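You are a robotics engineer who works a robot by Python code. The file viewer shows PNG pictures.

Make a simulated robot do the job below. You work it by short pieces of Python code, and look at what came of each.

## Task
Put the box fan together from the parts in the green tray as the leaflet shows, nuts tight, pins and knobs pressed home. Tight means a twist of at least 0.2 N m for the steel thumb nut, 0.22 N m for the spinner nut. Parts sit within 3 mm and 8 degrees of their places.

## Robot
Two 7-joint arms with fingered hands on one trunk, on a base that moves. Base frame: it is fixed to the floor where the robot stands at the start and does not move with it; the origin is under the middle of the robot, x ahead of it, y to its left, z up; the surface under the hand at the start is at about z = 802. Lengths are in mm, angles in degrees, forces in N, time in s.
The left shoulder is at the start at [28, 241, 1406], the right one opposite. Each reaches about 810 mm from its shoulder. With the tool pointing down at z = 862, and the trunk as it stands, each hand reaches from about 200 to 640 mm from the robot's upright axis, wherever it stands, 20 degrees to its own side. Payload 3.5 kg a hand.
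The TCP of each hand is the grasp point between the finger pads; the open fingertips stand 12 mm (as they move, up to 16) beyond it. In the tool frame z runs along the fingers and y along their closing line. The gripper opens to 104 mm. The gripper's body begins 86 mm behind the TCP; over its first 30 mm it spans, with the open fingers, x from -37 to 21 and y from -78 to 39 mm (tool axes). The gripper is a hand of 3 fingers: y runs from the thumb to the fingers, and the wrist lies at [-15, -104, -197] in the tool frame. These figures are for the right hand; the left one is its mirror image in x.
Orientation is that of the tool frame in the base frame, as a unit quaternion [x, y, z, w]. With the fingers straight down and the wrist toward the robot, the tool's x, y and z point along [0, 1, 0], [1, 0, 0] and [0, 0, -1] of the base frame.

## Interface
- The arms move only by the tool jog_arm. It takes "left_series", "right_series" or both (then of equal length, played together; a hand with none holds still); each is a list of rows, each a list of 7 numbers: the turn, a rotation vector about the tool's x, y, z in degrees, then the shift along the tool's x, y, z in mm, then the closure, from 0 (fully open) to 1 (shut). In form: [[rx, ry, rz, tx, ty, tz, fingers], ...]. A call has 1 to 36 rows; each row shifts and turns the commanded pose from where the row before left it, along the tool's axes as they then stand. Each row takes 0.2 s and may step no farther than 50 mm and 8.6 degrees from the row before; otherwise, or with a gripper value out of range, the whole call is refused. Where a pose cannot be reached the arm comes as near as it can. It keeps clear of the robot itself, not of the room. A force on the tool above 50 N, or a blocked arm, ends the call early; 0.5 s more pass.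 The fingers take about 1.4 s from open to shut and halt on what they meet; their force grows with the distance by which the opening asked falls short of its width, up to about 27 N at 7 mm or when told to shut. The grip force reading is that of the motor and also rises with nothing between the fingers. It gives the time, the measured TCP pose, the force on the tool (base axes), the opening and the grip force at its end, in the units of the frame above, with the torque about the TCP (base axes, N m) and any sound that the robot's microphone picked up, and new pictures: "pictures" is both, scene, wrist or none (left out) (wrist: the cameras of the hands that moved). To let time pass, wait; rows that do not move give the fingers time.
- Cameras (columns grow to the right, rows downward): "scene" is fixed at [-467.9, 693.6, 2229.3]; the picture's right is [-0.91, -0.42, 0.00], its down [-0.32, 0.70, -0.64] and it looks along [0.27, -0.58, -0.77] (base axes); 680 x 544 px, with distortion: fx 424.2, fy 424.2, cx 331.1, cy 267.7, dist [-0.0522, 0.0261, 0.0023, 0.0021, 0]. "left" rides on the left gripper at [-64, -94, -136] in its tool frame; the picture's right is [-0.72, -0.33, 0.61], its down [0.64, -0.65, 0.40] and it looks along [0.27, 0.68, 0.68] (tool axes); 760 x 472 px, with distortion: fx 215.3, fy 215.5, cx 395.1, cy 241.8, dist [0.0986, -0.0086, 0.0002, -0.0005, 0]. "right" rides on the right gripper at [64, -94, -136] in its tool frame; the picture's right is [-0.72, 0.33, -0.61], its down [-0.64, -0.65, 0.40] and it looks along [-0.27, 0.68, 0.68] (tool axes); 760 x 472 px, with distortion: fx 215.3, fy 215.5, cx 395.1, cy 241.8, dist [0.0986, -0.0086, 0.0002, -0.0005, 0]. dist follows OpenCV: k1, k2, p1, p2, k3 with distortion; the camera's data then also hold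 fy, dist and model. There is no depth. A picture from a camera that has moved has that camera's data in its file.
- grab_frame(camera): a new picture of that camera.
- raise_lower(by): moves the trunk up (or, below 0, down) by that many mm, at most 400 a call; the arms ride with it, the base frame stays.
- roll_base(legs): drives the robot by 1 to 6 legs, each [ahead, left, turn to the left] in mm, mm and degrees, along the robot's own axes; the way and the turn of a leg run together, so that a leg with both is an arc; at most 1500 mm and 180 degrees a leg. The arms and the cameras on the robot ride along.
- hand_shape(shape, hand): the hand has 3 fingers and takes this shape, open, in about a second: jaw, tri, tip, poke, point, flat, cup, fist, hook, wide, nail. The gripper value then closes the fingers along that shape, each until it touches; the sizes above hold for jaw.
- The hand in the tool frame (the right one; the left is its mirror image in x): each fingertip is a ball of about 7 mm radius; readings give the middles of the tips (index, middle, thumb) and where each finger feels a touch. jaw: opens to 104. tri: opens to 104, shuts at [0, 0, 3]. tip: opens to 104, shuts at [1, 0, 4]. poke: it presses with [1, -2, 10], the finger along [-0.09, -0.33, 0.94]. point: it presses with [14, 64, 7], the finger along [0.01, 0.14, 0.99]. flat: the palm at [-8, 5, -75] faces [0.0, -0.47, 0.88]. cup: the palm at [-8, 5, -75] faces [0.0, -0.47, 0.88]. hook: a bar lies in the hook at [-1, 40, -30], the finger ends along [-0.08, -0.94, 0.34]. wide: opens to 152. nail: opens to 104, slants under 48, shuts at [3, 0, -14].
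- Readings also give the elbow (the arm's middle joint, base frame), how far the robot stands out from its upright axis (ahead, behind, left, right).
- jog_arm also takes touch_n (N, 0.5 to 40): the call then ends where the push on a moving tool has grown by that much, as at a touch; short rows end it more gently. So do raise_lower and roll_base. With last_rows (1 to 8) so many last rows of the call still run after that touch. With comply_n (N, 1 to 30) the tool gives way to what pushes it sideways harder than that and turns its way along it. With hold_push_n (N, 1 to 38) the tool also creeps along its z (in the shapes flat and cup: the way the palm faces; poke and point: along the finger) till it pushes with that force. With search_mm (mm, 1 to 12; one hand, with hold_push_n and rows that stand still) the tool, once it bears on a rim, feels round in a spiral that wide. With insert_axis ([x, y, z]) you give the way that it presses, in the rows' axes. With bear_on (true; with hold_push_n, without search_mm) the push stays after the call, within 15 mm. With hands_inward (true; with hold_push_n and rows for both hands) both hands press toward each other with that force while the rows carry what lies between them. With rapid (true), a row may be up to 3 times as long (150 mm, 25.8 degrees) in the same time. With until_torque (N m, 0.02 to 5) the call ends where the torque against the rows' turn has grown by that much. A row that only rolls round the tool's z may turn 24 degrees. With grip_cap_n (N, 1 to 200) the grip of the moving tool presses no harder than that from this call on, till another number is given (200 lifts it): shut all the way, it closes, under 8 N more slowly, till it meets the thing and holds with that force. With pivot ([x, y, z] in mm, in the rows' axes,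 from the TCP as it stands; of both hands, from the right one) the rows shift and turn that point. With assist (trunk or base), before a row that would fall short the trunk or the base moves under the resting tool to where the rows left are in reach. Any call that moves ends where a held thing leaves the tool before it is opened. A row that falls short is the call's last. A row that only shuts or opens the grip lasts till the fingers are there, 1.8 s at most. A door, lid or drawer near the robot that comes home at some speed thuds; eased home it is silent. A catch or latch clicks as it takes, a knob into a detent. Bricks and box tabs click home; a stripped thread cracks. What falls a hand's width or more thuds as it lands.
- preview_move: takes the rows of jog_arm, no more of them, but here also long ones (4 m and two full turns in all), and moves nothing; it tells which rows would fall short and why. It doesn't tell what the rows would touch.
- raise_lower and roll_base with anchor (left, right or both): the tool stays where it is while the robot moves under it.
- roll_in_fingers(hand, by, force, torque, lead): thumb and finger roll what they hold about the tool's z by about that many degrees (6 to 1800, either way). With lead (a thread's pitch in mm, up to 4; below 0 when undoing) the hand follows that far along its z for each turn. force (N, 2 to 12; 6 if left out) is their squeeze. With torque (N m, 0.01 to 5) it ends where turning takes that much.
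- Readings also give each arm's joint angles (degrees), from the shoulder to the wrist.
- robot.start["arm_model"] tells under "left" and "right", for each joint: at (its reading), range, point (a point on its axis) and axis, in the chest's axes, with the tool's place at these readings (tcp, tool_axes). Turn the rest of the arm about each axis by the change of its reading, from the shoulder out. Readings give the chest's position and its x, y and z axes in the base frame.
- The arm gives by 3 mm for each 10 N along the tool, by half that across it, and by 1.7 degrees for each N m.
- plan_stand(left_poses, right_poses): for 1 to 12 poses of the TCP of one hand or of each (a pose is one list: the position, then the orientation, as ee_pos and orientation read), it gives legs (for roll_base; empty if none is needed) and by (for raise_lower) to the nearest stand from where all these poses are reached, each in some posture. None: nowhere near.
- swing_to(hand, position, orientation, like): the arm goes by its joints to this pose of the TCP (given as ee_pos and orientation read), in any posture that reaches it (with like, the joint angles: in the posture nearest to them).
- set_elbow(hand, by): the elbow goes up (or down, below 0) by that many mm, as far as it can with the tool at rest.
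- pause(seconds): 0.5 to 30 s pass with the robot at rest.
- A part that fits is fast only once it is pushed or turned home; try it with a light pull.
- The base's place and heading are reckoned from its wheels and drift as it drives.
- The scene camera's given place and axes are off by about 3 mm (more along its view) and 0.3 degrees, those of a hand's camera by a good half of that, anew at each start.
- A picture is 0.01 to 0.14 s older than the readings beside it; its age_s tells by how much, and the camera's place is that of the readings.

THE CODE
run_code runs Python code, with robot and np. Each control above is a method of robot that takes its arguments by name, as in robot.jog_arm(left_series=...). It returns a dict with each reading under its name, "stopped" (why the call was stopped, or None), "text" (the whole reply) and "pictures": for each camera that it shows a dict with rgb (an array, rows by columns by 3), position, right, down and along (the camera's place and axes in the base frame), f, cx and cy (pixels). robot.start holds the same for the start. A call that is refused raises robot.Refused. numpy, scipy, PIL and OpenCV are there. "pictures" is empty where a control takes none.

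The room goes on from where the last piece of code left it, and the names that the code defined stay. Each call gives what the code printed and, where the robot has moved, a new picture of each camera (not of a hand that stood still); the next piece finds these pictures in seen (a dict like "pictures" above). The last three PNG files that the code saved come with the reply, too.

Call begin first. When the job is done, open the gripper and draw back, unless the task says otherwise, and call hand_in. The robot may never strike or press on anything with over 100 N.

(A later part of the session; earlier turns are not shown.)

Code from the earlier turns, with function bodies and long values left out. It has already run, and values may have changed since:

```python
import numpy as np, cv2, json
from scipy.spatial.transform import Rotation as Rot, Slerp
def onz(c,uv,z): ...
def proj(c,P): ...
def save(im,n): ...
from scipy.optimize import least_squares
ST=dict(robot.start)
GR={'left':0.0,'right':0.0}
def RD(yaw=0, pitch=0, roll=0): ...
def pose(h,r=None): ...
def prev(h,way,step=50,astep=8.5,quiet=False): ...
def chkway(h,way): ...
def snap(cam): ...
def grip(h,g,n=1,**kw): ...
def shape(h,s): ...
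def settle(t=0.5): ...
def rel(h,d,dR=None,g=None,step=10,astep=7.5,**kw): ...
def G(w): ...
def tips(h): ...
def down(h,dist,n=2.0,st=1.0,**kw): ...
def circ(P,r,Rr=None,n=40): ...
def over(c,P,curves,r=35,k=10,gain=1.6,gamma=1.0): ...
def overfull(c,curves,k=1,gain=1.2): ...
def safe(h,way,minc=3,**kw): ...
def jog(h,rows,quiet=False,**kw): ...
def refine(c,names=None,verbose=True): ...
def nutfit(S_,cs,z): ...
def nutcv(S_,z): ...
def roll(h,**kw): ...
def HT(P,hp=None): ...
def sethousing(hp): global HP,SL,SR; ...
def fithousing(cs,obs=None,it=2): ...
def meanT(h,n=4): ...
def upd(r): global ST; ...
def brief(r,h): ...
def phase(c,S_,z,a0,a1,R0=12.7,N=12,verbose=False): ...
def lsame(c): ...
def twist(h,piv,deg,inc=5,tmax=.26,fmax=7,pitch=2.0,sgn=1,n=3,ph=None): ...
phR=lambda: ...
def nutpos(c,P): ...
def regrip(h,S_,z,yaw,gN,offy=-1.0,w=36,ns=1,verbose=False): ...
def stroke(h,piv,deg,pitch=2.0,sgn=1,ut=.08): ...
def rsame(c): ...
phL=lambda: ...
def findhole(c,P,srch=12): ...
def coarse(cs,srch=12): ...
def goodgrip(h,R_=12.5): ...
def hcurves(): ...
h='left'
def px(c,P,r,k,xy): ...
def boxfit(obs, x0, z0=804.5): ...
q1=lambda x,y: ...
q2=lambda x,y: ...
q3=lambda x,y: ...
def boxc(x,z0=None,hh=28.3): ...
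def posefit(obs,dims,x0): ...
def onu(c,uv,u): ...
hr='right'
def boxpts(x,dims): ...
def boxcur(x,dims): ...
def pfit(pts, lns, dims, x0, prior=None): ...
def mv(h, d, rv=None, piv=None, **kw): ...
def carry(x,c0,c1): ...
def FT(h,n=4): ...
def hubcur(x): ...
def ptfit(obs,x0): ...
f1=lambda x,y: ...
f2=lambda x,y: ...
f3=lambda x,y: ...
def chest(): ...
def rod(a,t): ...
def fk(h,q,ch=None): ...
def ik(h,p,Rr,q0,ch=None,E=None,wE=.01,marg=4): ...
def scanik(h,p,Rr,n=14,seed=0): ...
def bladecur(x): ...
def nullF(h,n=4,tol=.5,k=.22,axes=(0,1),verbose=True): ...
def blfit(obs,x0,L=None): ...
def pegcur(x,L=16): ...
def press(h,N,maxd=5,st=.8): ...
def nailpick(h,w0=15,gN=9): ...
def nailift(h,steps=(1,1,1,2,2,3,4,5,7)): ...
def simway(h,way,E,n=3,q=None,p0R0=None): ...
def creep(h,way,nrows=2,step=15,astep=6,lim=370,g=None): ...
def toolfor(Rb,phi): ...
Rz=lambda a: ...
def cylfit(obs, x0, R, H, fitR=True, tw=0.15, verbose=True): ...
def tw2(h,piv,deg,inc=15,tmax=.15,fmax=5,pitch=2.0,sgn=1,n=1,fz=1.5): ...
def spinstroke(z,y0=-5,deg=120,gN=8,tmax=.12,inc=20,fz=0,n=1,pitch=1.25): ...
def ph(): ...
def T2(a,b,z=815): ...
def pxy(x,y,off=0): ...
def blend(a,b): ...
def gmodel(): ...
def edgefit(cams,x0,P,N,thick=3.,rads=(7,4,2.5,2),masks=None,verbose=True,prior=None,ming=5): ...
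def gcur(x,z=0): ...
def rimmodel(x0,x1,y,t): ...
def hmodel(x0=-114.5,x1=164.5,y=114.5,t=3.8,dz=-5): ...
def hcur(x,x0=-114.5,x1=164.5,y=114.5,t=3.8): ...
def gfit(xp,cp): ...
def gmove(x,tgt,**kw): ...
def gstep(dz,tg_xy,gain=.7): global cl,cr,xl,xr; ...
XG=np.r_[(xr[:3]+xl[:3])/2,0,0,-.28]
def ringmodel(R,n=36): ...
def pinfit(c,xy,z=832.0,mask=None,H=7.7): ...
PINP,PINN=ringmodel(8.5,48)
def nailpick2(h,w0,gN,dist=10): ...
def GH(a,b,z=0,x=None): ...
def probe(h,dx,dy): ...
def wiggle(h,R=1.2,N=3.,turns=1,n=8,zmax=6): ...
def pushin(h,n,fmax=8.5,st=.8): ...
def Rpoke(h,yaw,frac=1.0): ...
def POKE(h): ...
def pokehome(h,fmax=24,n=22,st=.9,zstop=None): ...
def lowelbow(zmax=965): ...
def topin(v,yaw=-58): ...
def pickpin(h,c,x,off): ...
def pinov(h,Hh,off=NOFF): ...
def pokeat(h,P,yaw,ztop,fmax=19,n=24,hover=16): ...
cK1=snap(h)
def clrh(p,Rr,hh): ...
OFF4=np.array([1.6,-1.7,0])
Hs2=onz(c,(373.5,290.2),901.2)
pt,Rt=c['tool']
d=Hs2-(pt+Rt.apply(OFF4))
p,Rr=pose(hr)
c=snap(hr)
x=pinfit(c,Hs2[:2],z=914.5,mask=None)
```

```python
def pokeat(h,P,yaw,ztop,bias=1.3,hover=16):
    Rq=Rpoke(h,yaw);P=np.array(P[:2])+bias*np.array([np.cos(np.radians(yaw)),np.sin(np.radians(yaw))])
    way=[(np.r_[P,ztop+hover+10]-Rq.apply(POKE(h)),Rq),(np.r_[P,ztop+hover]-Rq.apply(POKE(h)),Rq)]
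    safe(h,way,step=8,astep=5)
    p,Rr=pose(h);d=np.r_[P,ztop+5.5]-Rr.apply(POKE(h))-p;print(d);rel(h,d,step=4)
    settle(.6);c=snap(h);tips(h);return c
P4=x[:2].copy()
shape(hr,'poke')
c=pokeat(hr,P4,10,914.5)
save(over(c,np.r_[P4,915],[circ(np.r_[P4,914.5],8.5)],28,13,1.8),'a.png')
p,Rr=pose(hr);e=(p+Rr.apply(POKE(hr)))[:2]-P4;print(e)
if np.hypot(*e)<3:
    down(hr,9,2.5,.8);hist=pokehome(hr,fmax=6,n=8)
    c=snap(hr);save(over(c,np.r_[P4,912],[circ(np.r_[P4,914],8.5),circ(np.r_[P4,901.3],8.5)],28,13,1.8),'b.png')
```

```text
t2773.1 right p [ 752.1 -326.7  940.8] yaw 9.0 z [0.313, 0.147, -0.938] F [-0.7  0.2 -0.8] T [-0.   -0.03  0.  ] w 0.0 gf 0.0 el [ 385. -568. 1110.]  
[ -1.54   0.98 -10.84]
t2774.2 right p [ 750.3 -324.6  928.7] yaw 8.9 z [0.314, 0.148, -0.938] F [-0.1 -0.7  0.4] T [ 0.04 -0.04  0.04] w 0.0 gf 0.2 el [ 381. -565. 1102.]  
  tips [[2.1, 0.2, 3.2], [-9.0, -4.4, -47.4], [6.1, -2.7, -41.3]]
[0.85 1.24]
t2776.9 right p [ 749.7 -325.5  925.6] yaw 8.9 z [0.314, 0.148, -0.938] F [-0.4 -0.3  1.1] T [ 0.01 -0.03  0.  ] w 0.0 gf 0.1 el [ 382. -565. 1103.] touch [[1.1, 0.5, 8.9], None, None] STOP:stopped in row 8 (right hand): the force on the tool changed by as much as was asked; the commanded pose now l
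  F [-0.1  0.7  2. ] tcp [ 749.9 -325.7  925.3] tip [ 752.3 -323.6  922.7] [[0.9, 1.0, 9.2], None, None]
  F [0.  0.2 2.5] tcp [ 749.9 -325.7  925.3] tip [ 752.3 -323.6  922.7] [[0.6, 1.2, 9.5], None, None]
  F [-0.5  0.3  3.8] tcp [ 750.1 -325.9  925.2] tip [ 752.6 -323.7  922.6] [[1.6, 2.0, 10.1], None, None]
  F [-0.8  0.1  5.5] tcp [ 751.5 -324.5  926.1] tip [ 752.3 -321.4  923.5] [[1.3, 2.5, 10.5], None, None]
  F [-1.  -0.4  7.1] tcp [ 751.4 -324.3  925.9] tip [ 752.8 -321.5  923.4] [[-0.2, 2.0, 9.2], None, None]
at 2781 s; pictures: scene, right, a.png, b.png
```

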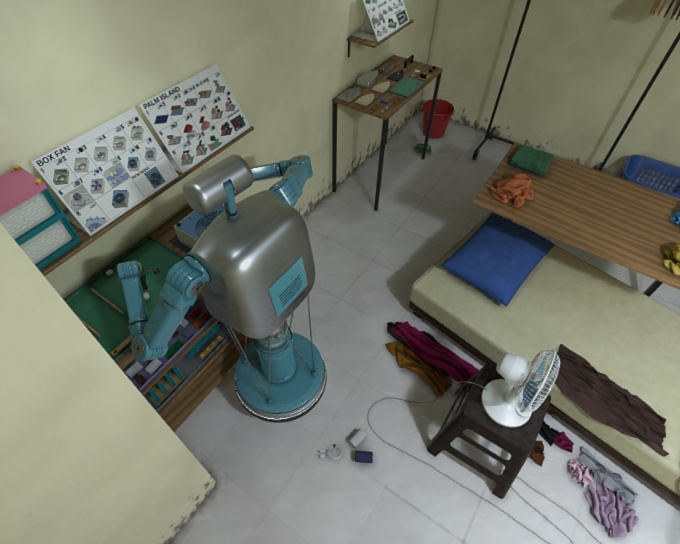

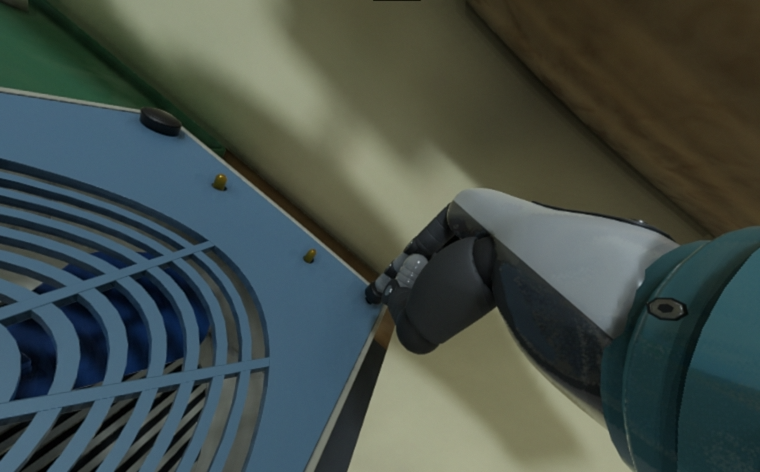

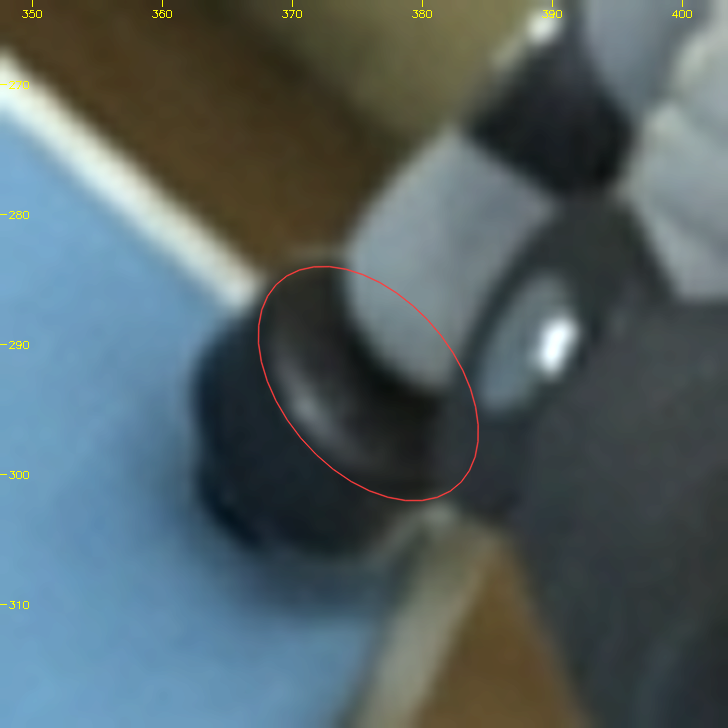

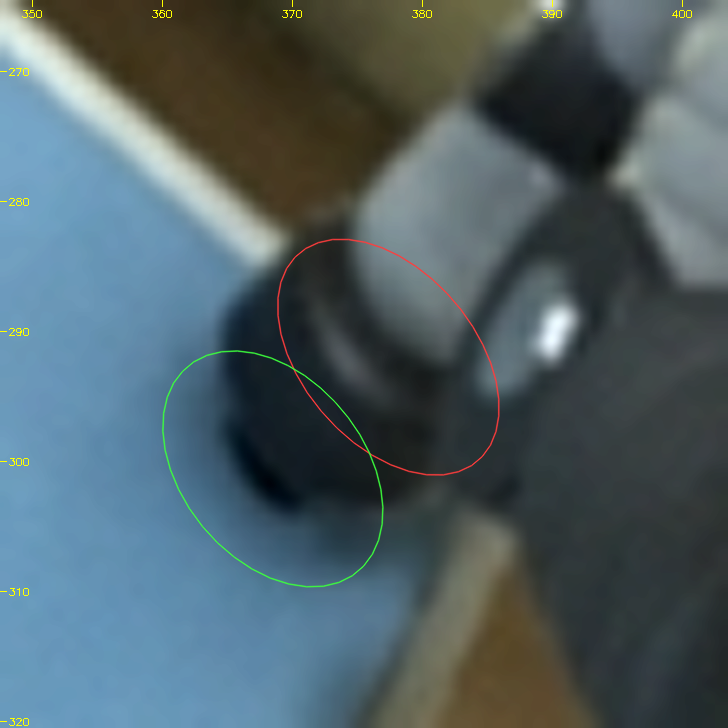

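```python
hist=pokehome(hr,fmax=20,n=22)
c=snap(hr);save(over(c,np.r_[P4,910],[circ(np.r_[P4,909],8.5),circ(np.r_[P4,901.3],8.5)],28,13,1.8),'b.png')
```

```text
F [-0.8 -0.6  7.2] tcp [ 751.1 -324.1  925.6] tip [ 752.6 -321.4  923.1] [[0.1, 2.0, 10.1], None, None]
  F [-1.  -0.1  8.7] tcp [ 750.7 -324.7  925. ] tip [ 752.2 -322.   922.5] [[1.5, 3.0, 9.4], None, None]
  F [ 0.1 -0.1  9.7] tcp [ 750.5 -324.8  925.1] tip [ 751.9 -322.   922.6] [[-0.1, 3.3, 10.6], None, None]
  F [ 0.6 -0.1 11. ] tcp [ 750.6 -324.7  924.9] tip [ 752.1 -322.   922.4] [[0.3, 3.5, 9.7], None, None]
  F [ 0.7 -0.1 10.8] tcp [ 750.8 -324.8  924.7] tip [ 750.8 -322.1  922.3] [[1.0, 2.1, 10.3], None, None]
  F [ 0.8 -0.1 11.4] tcp [ 751.4 -326.   923.3] tip [ 751.3 -323.7  921.1] [[1.2, 1.1, 8.9], None, None]
  F [-0.8 -0.3 12.2] tcp [ 750.1 -325.2  923.6] tip [ 752.3 -322.5  921.1] [[-0.2, 3.2, 10.2], None, None]
  F [-0.7 -0.1 12.6] tcp [ 750.2 -325.3  923.6] tip [ 752.3 -322.6  921.1] [[0.0, 2.1, 10.7], None, None]
  F [-1.   0.9 13.7] tcp [ 750.2 -325.4  923.5] tip [ 752.4 -322.7  921.1] [[1.3, 3.4, 10.2], None, None]
    !! heard: snap
  F [-0.1  0.3 10.1] tcp [ 749.4 -326.   918.9] tip [ 750.3 -323.5  917.2] [[0.1, 2.3, 9.2], None, None]
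  F [-5.2 -0.7 13.3] tcp [ 749.3 -325.5  919.2] tip [ 751.1 -322.5  916.9] [[0.0, 2.9, 9.1], None, None]
  F [-6.5 -0.7 12.9] tcp [ 748.4 -325.7  919.8] tip [ 751.2 -323.2  916.3] [[-0.3, 3.7, 10.2], None, None]
at 2794 s; pictures: scene, right, b.png
```

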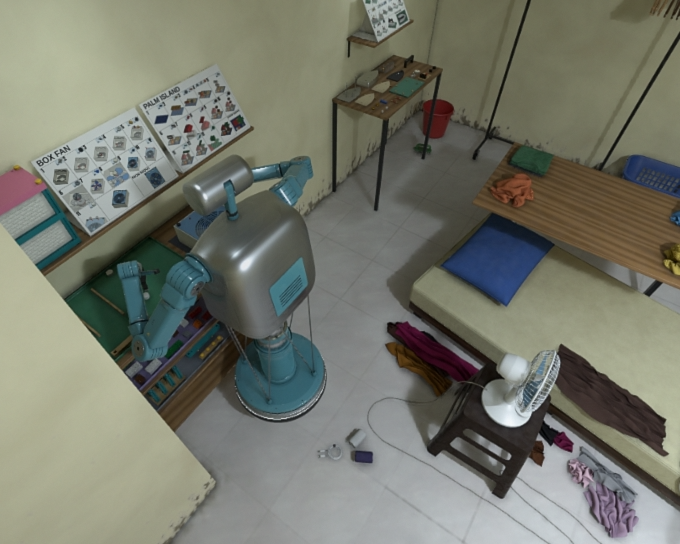

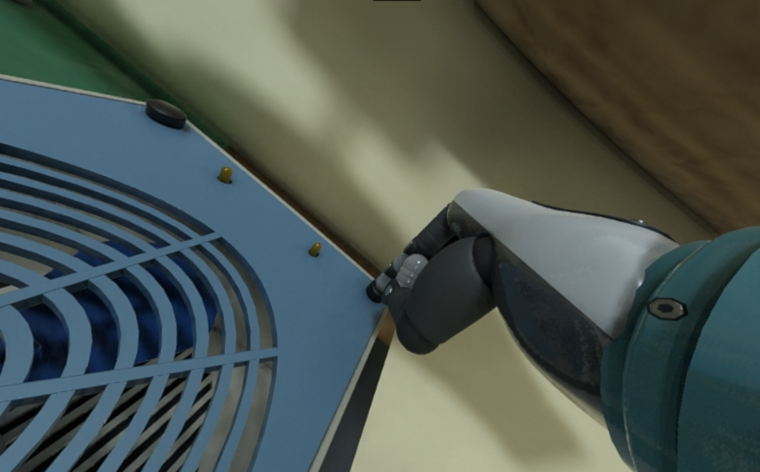

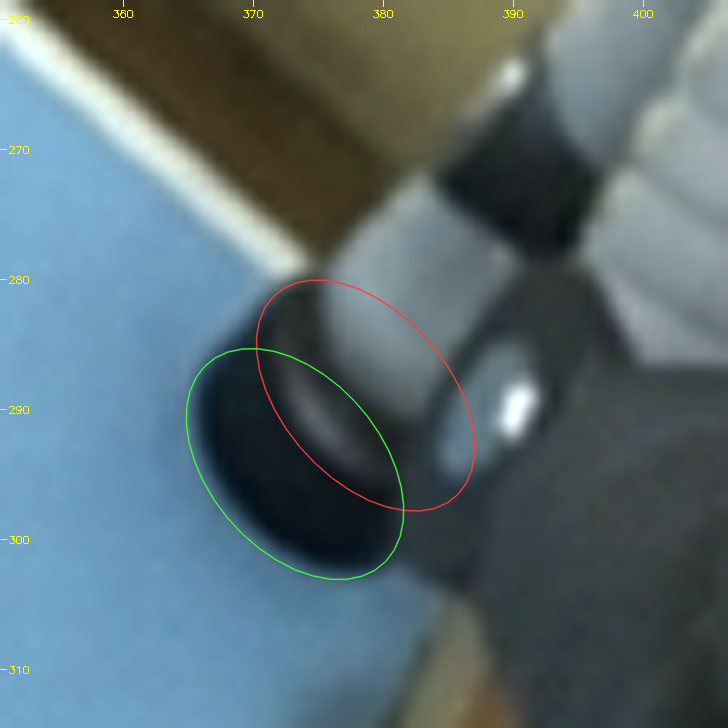

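```python
R0=pose(hr)[1]
jog(hr,[[0,0,0,*map(float,R0.inv().apply([-1.2,0,0.3])),GR[hr]]],quiet=True);r=settle(.6);brief(r,hr)
hist=pokehome(hr,fmax=17,n=6)
rel(hr,[0,0,16],step=3,quiet=True);rel(hr,[-6,-2,22],step=8)
settle(.5);c=snap(hr)
save(over(c,np.r_[P4,906],[circ(np.r_[P4,909],8.5),circ(np.r_[P4,901.3],8.5)],28,13,1.8),'b.png')
```

```text
t2794.9 right p [ 746.3 -325.1  918.9] yaw 9.0 z [0.321, 0.148, -0.935] F [-5.7 -0.2 13.3] T [ 0.01 -0.08  0.  ] w 0.0 gf 0.1 el [ 375. -566. 1104.] touch [[0.5, 5.9, 10.3], None, None] 
  F [-4.7 -1.1 14.6] tcp [ 746.7 -325.2  918.9] tip [ 750.3 -322.5  916.2] [[0.0, 4.4, 9.7], None, None]
  F [-4.  -0.9 14.6] tcp [ 746.9 -323.6  918.5] tip [ 750.5 -320.9  915.8] [[0.0, 4.8, 9.7], None, None]
  F [-3.8 -0.8 16.2] tcp [ 746.8 -323.6  918.4] tip [ 750.4 -320.9  915.7] [[-0.2, 4.7, 10.4], None, None]
  F [-2.9 -0.3 17.4] tcp [ 747.  -323.6  918.3] tip [ 750.6 -320.9  915.6] [[-0.7, 4.4, 10.3], None, None]
t2801.4 right p [ 741.6 -328.1  946.1] yaw 9.1 z [0.312, 0.146, -0.939] F [-0.3  0.7 -0.1] T [-0.04  0.03 -0.02] w 0.0 gf 0.0 el [ 373. -570. 1113.]
at 2802 s; pictures: scene, right, b.png
```

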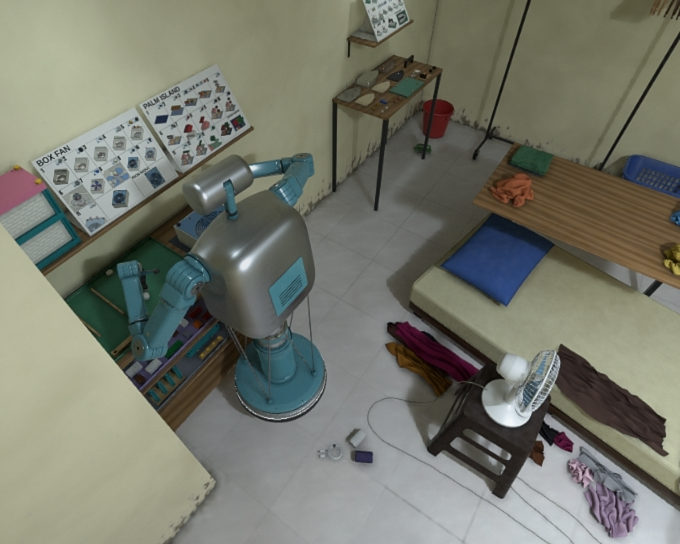

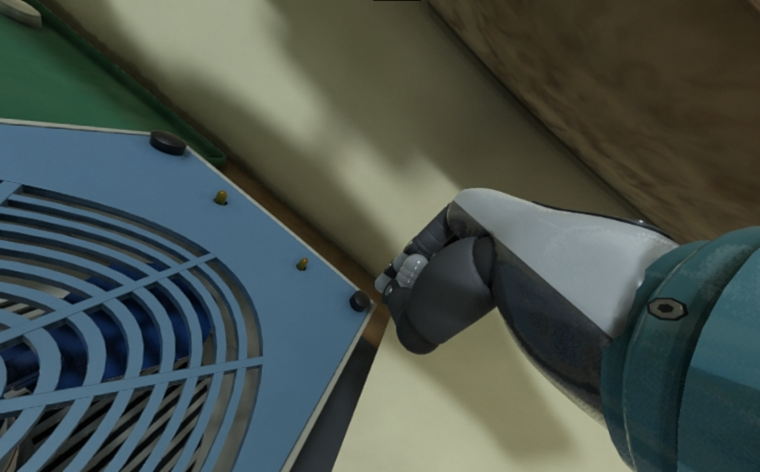

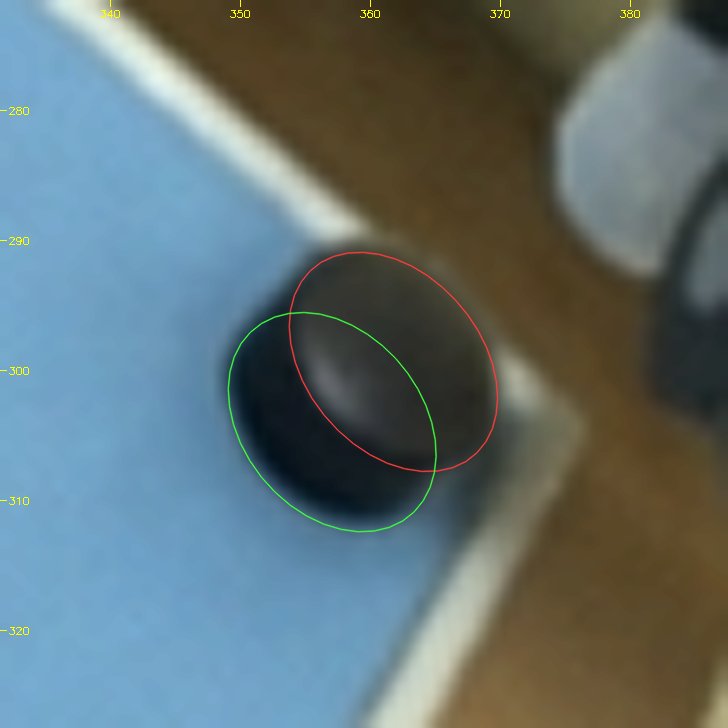

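```python
ims=[over(c,GH(138,s,4),[],18,18,1.8) for s in (40,-40)]
save(np.hstack(ims),'a.png')
safe(hr,[((690,-350,960),RD(15)),((660,-420,951),RD(25))],step=16,astep=6)
shape(hr,'tri');grip(hr,G(31),1,grip_cap_n=4,quiet=True)
way=[((622,176,850),RD(-25))]
creep(h,way,3,12,6,372)
settle(.6);cK2=snap(h)
save(np.hstack([over(cK1,(636,187,812),[],28,13,1.3),over(cK2,(636,187,812),[],28,13,1.3)]),'b.png')
```

```text
t2804.0 right p [ 660.6 -420.1  950.3] yaw 25.0 z [0.004, -0.005, -1.0] F [-0.2  0.8 -0.6] T [-0.01 -0.    0.01] w 0.0 gf 0.0 el [ 319. -595. 1164.]  
   [621. 176. 850.] el [306. 366. 951.] [ 12.  39. -13. 127.  38. -78.   9.]
at 2809 s; pictures: scene, right, left, a.png, b.png
```

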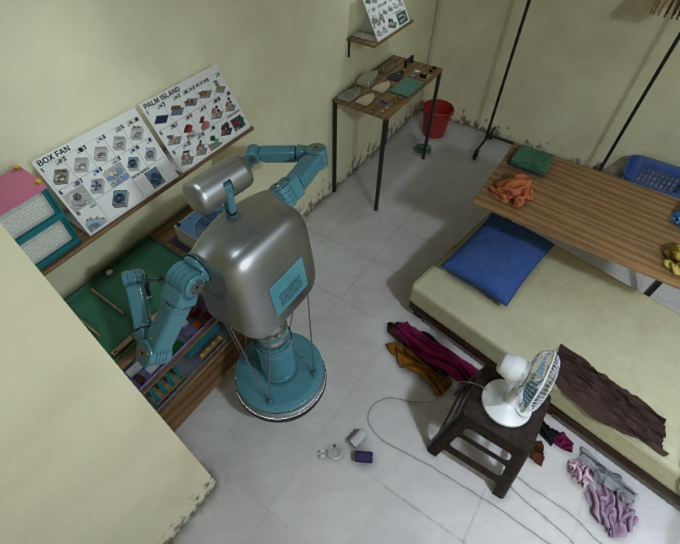

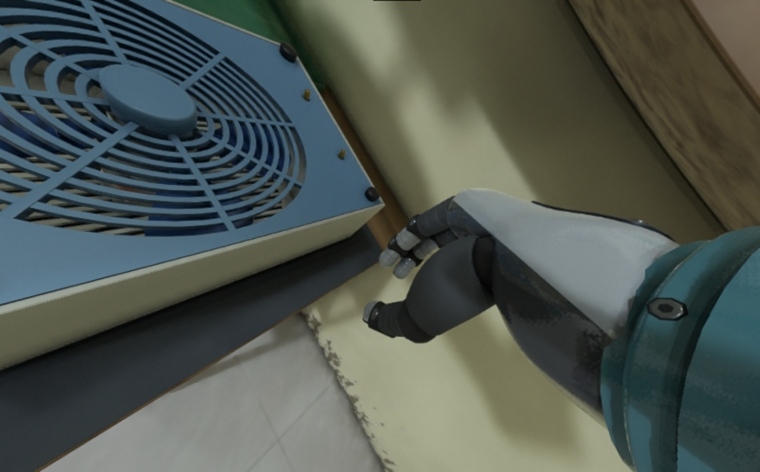

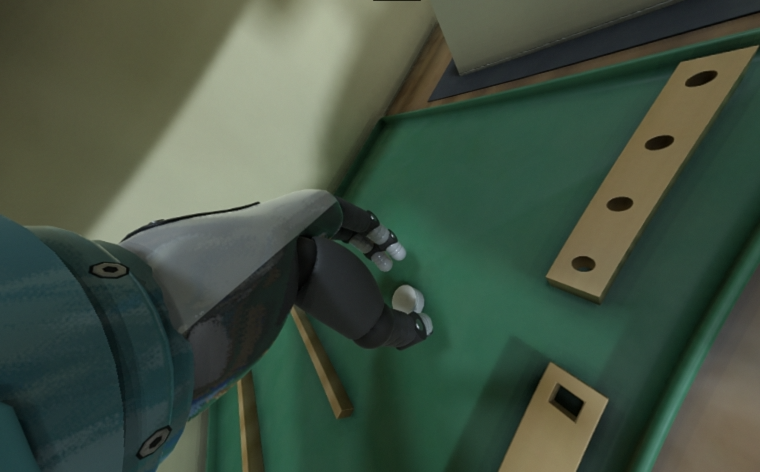

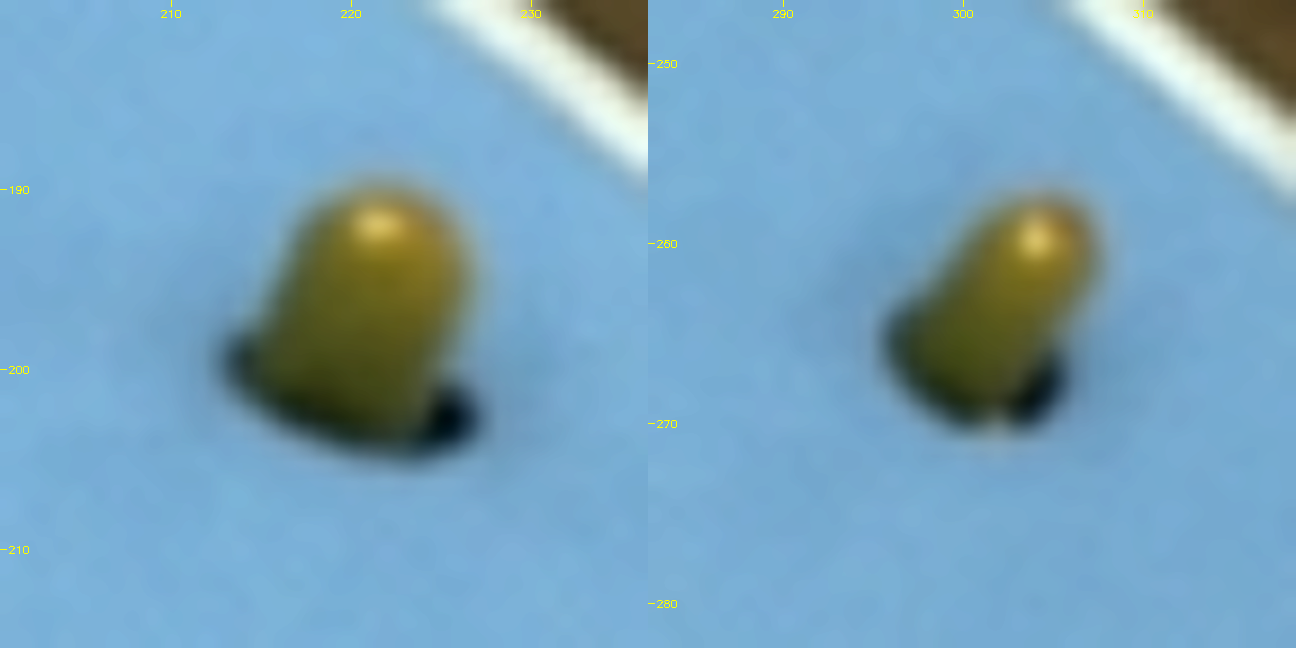

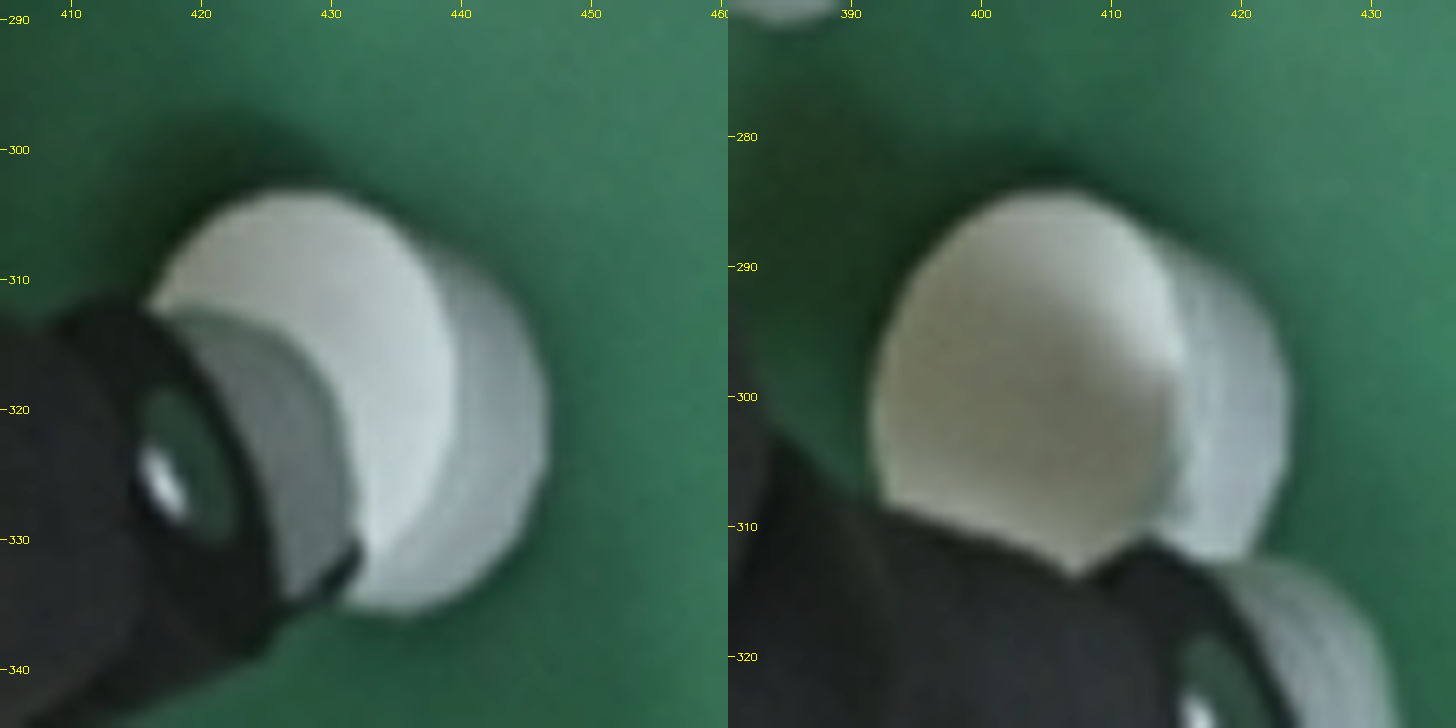

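```python
obs=[(cK1,0,u) for u in [(427,303.1),(420,306.5),(435.5,307),(439.6,318),(437,327)]]+[(cK1,1,u) for u in [(444,312),(446.6,321),(443,330.5),(435,335.8)]]+[(cK2,0,u) for u in [(405.5,284.1),(396,289.5),(391.5,300),(392.5,307.5),(413,288),(415.7,299)]]+[(cK2,1,u) for u in [(421,292.5),(423.8,301),(421.5,310)]]
def res(x):
    r=[]
    for c_,l,uv in obs:
        Q=proj(c_,circ(np.r_[x[:2],x[2] if l==0 else 804.5],x[3] if l==0 else x[4],None,361) if False else circ(np.r_[x[:2],x[2] if l==0 else 804.5],x[3] if l==0 else x[4],Rot.identity(),361));e=Q-np.array(uv);i=min(np.nanargmin(np.linalg.norm(e,axis=1)),359)
        d=Q[i+1]-Q[i];d/=np.linalg.norm(d);r.append(d[0]*e[i,1]-d[1]*e[i,0])
    return np.r_[r,(x[3]-x[4])*.5]
s=least_squares(res,[636,187,818,13.5,13.5]);print(s.x.round(2),np.abs(s.fun).max());K=s.x
save(np.hstack([over(c_,(636,187,812),[circ(np.r_[K[:3]],K[3]),circ(np.r_[K[:2],804.5],K[4])],28,13,1.3) for c_ in (cK1,cK2)]),'b.png')
print(PINP.shape,PINP[:3],PINN[:3])
tips(h);brief(ST,h)
```

```text
[638.33 190.12 817.86  13.95  14.26] 0.7325819461735313
(48, 3) [[8.5  0.   0.  ]
 [8.43 1.11 0.  ]
 [8.21 2.2  0.  ]] [[1.   0.   0.  ]
 [0.99 0.13 0.  ]
 [0.97 0.26 0.  ]]
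  tips [[-8.4, 31.5, 3.6], [8.9, 31.8, 4.0], [-0.8, -33.4, 3.1]]
t2808.7 left p [621.5 176.4 850.1] yaw -25.2 z [0.004, 0.001, -1.0] F [0.2 0.1 0. ] T [ 0.02  0.   -0.01] w 51.1 gf 0.1 el [306. 366. 951.]
at 2809 s; pictures: b.png
```

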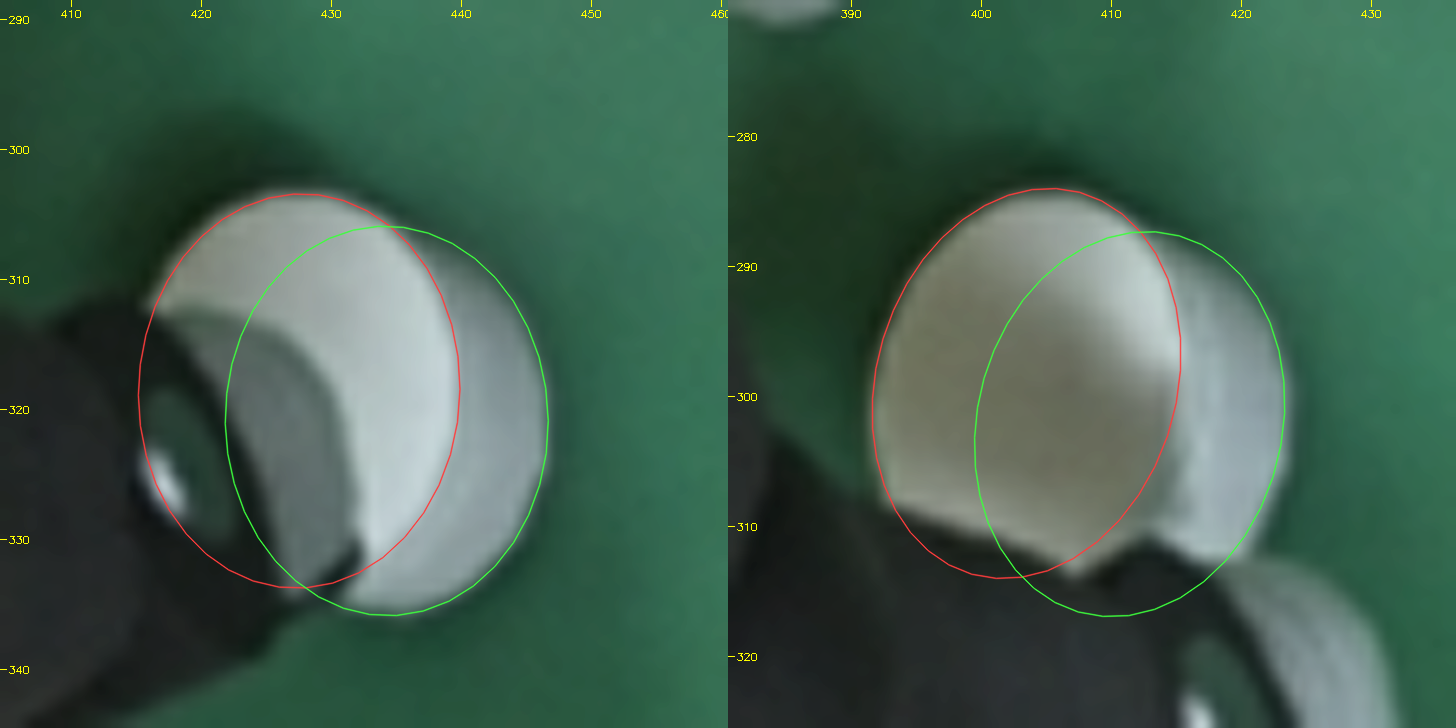

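```python
SR=GH(138,-40)+[1.3,0,0];SL=GH(138,40)+[1.3,0,0];print(SR,SL)
for S in (SR,SL):
  for yw in (-40,-35,-30,-25,-20,-10):
    Rq=RD(yw)
    way=[((640,60,900),RD(-30)),((660,-100,950),Rq),(np.r_[S[:2]+[-30,0],940],Rq),(np.r_[S[:2],930],Rq),(np.r_[S[:2],912],Rq)]
    print(yw,prev(h,way),round(chkway(h,way),1))
for yw,pt_ in ((0,0),(-10,0),(10,0),(0,10)):
    Rq=RD(yw,pt_)
    way=[((700,190,850),Rq),((868,198,850),Rq),((868,198,815),Rq)]
    print(yw,pt_,prev(h,way),round(chkway(h,way),1))
```

```text
[ 740.43 -265.74  901.2 ] [ 740.82 -185.74  901.2 ]
-40 True -4.4
-35 True 2.2
-30 True 8.1
-25 True 13.5
left hand would fall short: row 12, 13 (row 12: joint 2 at its end (1 is at the shoulder); short by 6.0 mm and 0.0 degrees; the last pose is in reach with the trunk moved by -100.0 mm; with assist the robot looks for a place from which the rows are in reach)
-20 False 18.2
left hand would fall short: row 11, 12 (row 11: joint 2 at its end (1 is at the shoulder); short by 4.0 mm and 0.0 degrees; the last pose is in reach with the trunk moved by -150.0 mm; with assist the robot looks for a place from which the rows are in reach)
-10 False 22.5
-40 True -4.8
-35 True 1.8
-30 True 7.7
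-25 True 13.1
-20 True 17.8
-10 True 22.2
0 0 True -15.0
-10 0 True -14.2
10 0 True -14.2
0 10 True -9.0
at 2809 s; pictures: scene
```

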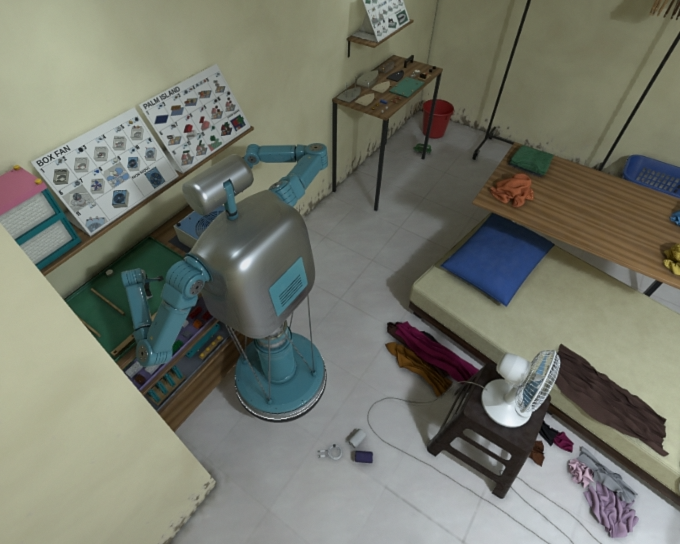

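```python
KP,KN=ringmodel(14.0,48)
def knobfit(c,xy,z=818.2,mask=None,rads=(3,2,1.5)):
    return edgefit([c],[xy[0],xy[1],z,0,0,0],KP,KN,13.7,rads=rads,masks=[mask],prior=np.array([3,3,.02,.01,.01,.01]))
TOFF=np.array([0,0.3,0.]);Rq=RD(-29)
grip(h,G(42),1,grip_cap_n=4,quiet=True)
creep(h,[(np.r_[K[:2],846]-Rq.apply(TOFF),Rq),(np.r_[K[:2],836]-Rq.apply(TOFF),Rq)],3,8,6,372)
settle(.6);c=snap(h);tips(h)
x=knobfit(c,K[:2])
pt,Rt=c['tool']
save(over(c,x[:3],[circ(x[:3],14),circ(x[:3]-[0,0,13.7],14)],45,10,1.3),'a.png');print(Rt.inv().apply(x[:3]-pt))
```

```text
[638. 190. 848.] el [314. 375. 960.] [ 15.  41. -12. 121.  44. -75.   2.]
   lowered [313. 311. 916.]
   [638. 190. 837.] el [309. 309. 915.] [ 12.  25.  -2. 120.  37. -84. -11.]
  tips [[-7.4, 27.9, 4.4], [9.6, 27.7, 4.4], [-0.1, -29.1, 3.4]]
fit [638.84 190.69 818.2 ] rot [ 0. -0. -0.] n [46] med 0.11
[ 1.15  0.12 18.74]
at 2813 s; pictures: scene, left, a.png
```

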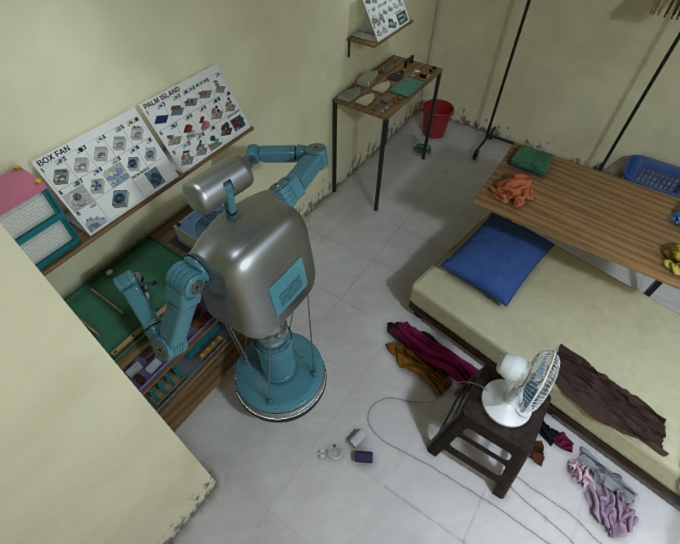

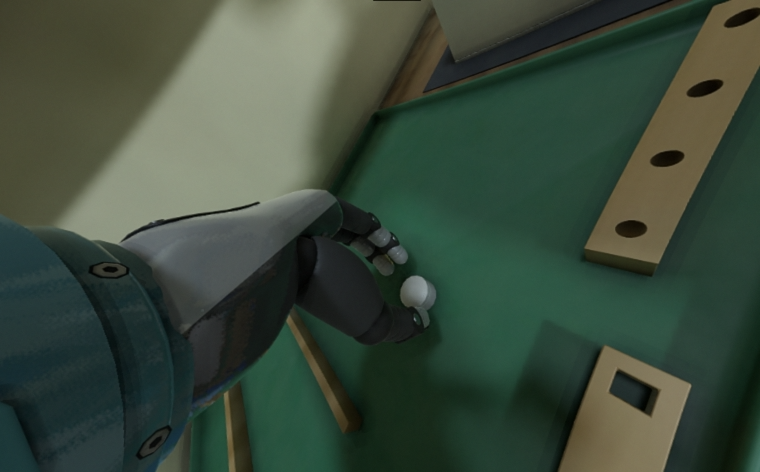

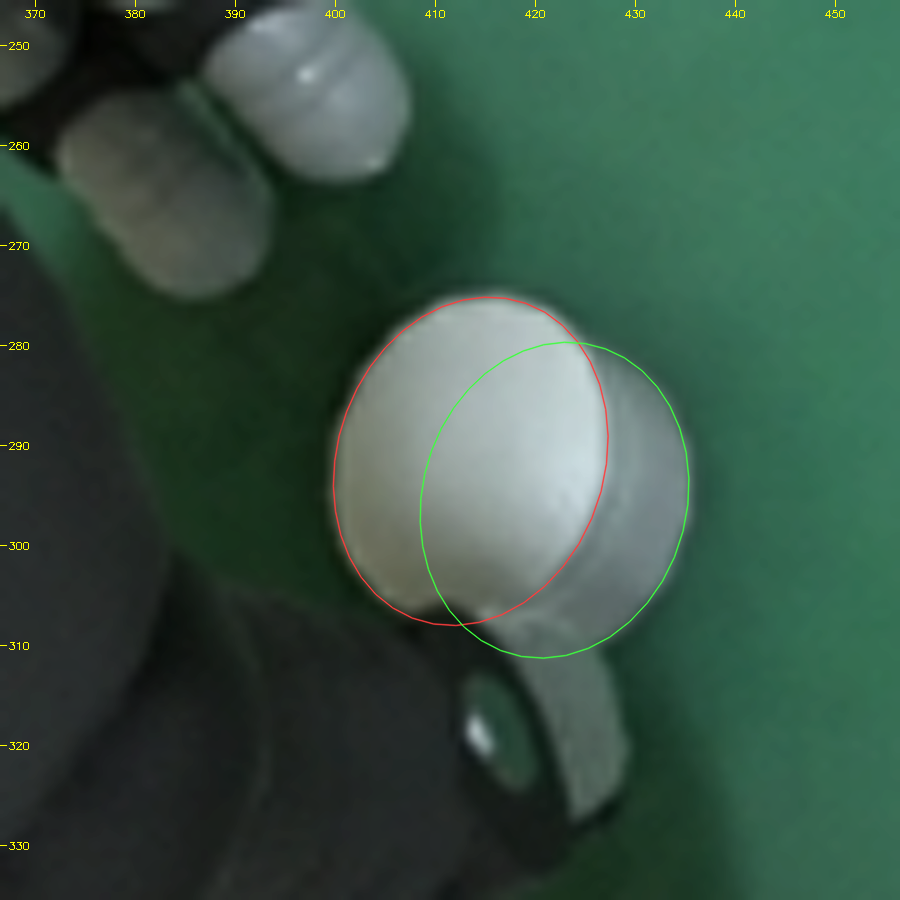

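```python
d=np.r_[x[:2],822]-Rt.apply([0.5,0.3,0])-pt;print(d)
rel(h,d,step=4,quiet=True)
down(h,9,1.5,.7)
r=settle(.5);brief(r,h)
```

```text
[  0.11   0.57 -14.95]
t2816.8 left p [638.7 191.5 815.4] yaw -28.8 z [-0.002, -0.004, -1.0] F [ 0.3 -0.1  0.5] T [ 0.03 -0.02  0.01] w 42.0 gf 0.0 el [299. 305. 914.]  STOP:stopped in row 10 (left hand): the force on the tool changed by as much as was asked; the commanded pose now l
t2817.3 left p [638.7 191.5 815.4] yaw -28.8 z [-0.002, -0.004, -1.0] F [-0.1  0.3  0.1] T [-0.02 -0.02  0.04] w 42.0 gf 0.0 el [299. 305. 914.]
at 2817 s; pictures: scene, left
```

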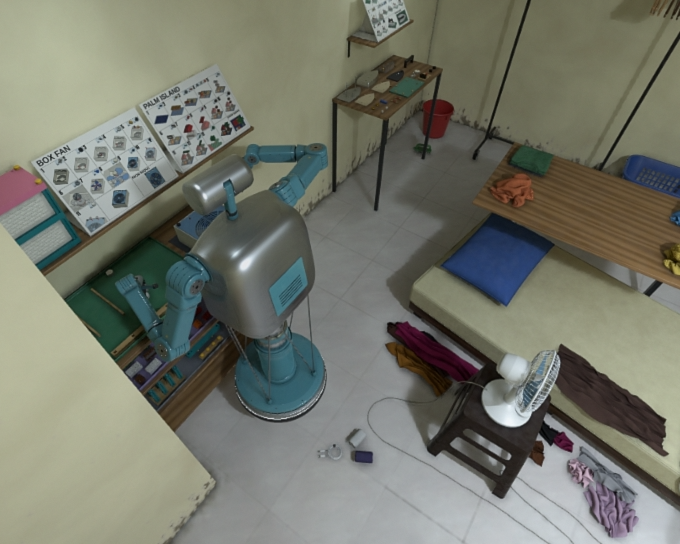

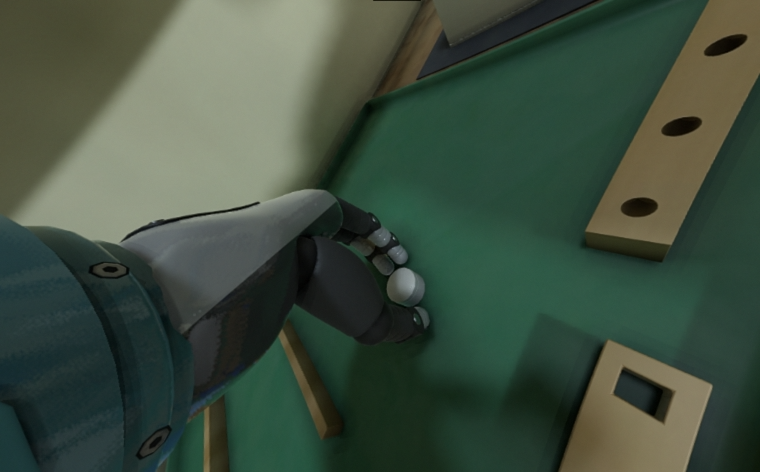

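```python
rel(h,[0,0,.6],quiet=True)
grip(h,1.0,4,grip_cap_n=4);tips(h)
nullF(h,2,tol=.7)
grip(h,1.0,2,grip_cap_n=7);grip(h,1.0,2,grip_cap_n=10);tips(h)
nullF(h,2,tol=.7)
ok=nailift(h,(2,4,8,12));print(ok)
c=snap(h);pt,Rt=c['tool']
Q=pt+Rt.apply([.5,.3,-2.2])
x=edgefit([c],[*Q,0,0,0],KP,KN,13.7,rads=(3,2,1.5),masks=[None],prior=np.array([3,3,1,3,3,.01]))
Rb=Rot.from_rotvec(np.radians(x[3:]));print(Rt.inv().apply(x[:3]-pt))
save(over(c,x[:3],[circ(x[:3],14,Rb),circ(x[:3]-Rb.apply([0,0,13.7]),14,Rb)],40,11,1.3),'a.png')
```

```text
t2818.8 left p [638.7 191.5 815.9] yaw -28.8 z [-0.003, 0.0, -1.0] F [-0.2 -0.   1.1] T [-0.03  0.03  0.01] w 20.0 gf 3.1 el [299. 305. 914.] touch [[-6.7, 11.4, 1.3], [6.7, 11.4, 1.6], [-1.8, -16.6, 5.8]] 
  tips [[-9.1, 17.8, 3.6], [8.7, 15.9, 3.2], [-0.4, -22.6, 3.0]]
   F [-0.48  0.16  0.07] p [638.7 191.6 815.6]
t2820.0 left p [638.6 191.6 815.8] yaw -28.8 z [-0.002, -0.001, -1.0] F [-0.1  0.1  0.1] T [ 0.01 -0.03 -0.03] w 19.0 gf 5.8 el [299. 305. 914.] touch [[-6.9, 11.1, 2.8], [6.1, 11.0, 1.6], [-1.6, -15.8, 3.9]] 
t2820.8 left p [638.6 191.6 815.6] yaw -28.8 z [0.001, -0.004, -1.0] F [0.1 0.  0.1] T [-0.    0.02 -0.02] w 20.4 gf 7.0 el [299. 305. 914.] touch [[-7.1, 11.1, 3.8], [6.6, 10.4, 2.0], [-1.1, -13.1, 1.8]] 
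  tips [[-8.8, 16.4, 3.6], [8.3, 14.8, 4.8], [0.2, -20.0, 2.6]]
   F [-0.08 -0.19  0.24] p [638.6 191.5 815.6]
   z 818.8 F [-0.2 -0.1  0.6] w 19.9 [[-6.8, 11.0, 3.0], [6.1, 11.6, 2.2], [-2.4, -14.3, 3.1]]
   z 823.0 F [ 0.  -0.1 -0.6] w 19.1 [[-8.0, 11.0, 2.9], [6.5, 11.0, 2.8], [-0.7, -14.1, 2.3]]
   z 828.8 F [-0.2 -0.1  0.2] w 19.1 [[-6.8, 10.6, 3.1], [6.4, 10.5, 2.9], [-0.9, -13.5, 3.6]]
   z 841.6 F [-0.   0.2  0.1] w 19.0 [[-6.8, 11.2, 2.8], [6.0, 11.5, 1.7], [-2.1, -13.5, 2.4]]
True
fit [638.26 191.4  843.06] rot [-0.7  -4.27  0.  ] n [39] med 0.12
[-0.32 -0.73 -1.42]
at 2828 s; pictures: scene, left, a.png
```

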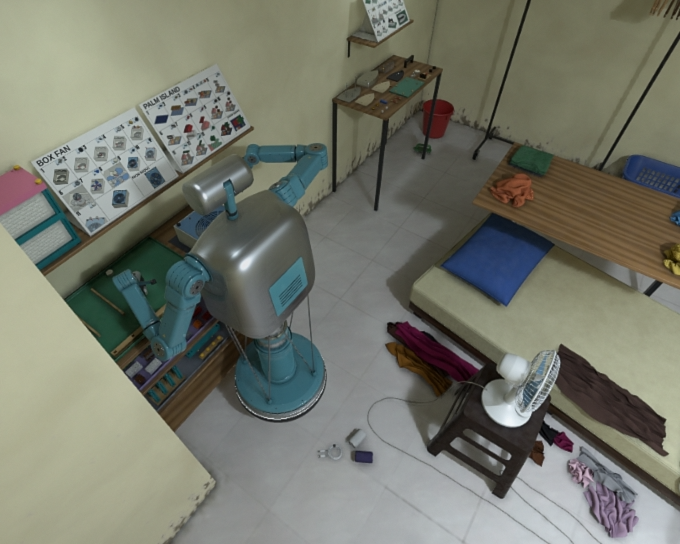

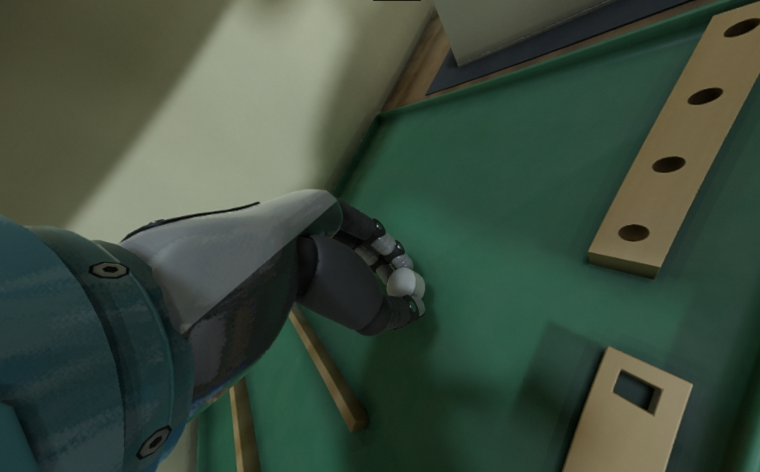

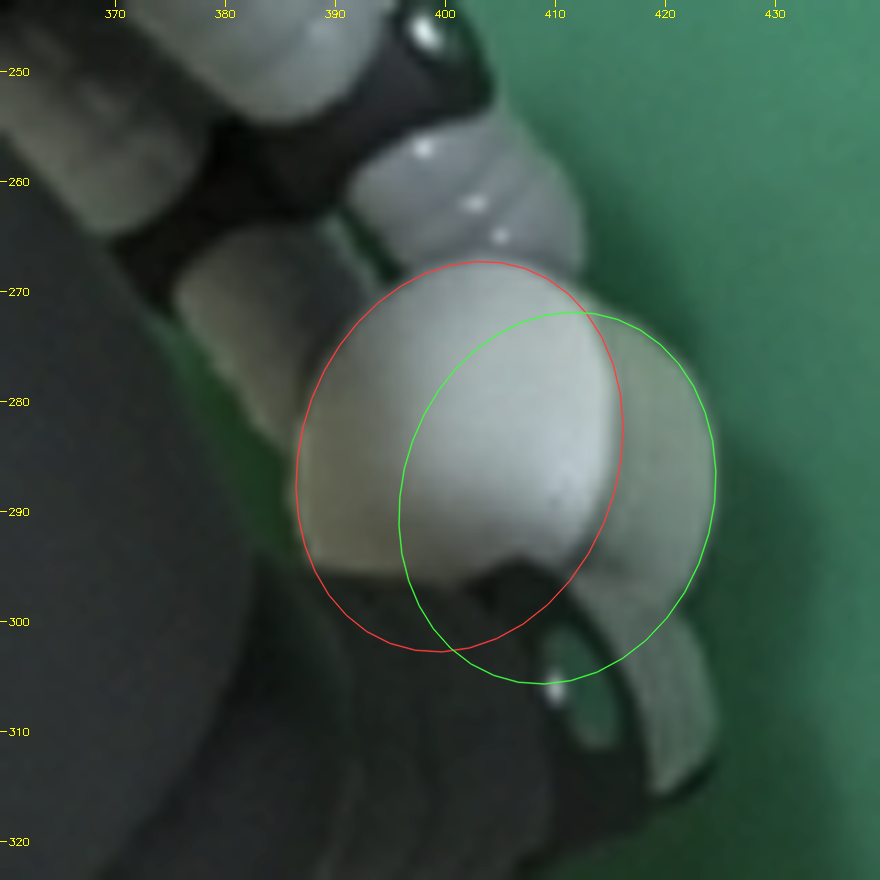

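```python
Rq=RD(-29)
way=[((640,120,880),Rq),((645,20,935),Rq),((670,-130,952),Rq),((705,-250,942),Rq),(np.r_[SR[:2]+[-18,8],932],Rq)]
print(prev(h,way+[(np.r_[SR[:2],930],Rq),(np.r_[SR[:2],910],Rq)]),chkway(h,way))
creep(h,way,5,16,6,378)
settle(.6);c=snap(h);cr=snap(hr);brief(ST,h)
save(overfull(c,gcur(XG),2),'a.png');save(overfull(cr,gcur(XG),2),'b.png')
```

```text
True 25.868325646477544
   [640. 131. 873.] el [342. 286. 914.] [ 19.  21. -10. 125.  31. -93.  -2.]
   [642.  69. 907.] el [383. 243. 919.] [  28.   14.  -20.  126.   24. -101.    5.]
   [649.   4. 937.] el [439. 230. 946.] [  40.   12.  -34.  123.   24. -103.   20.]
   [661. -69. 946.] el [ 495.  222. 1000.] [ 57.  11. -53. 112.  29. -96.  38.]
   [ 675. -146.  951.] el [ 517.  158. 1029.] [ 64.   0. -59.  97.  28. -93.  41.]
   [ 698. -220.  944.] el [ 540.  108. 1096.] [ 79.  -9. -75.  76.  38. -78.  51.]
   [ 725. -259.  931.] el [ 534.   59. 1129.] [ 86. -18. -85.  56.  48. -65.  50.]
t2838.9 left p [ 725.  -258.3  930.8] yaw -28.8 z [-0.004, 0.002, -1.0] F [-0.4 -0.6 -0.5] T [ 0.03 -0.03 -0.01] w 18.1 gf 9.6 el [ 536.   63. 1132.] touch [[-6.9, 11.4, 3.1], [5.7, 11.1, 3.1], [-0.9, -14.1, 2.4]]
at 2839 s; pictures: scene, left, a.png, b.png
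```

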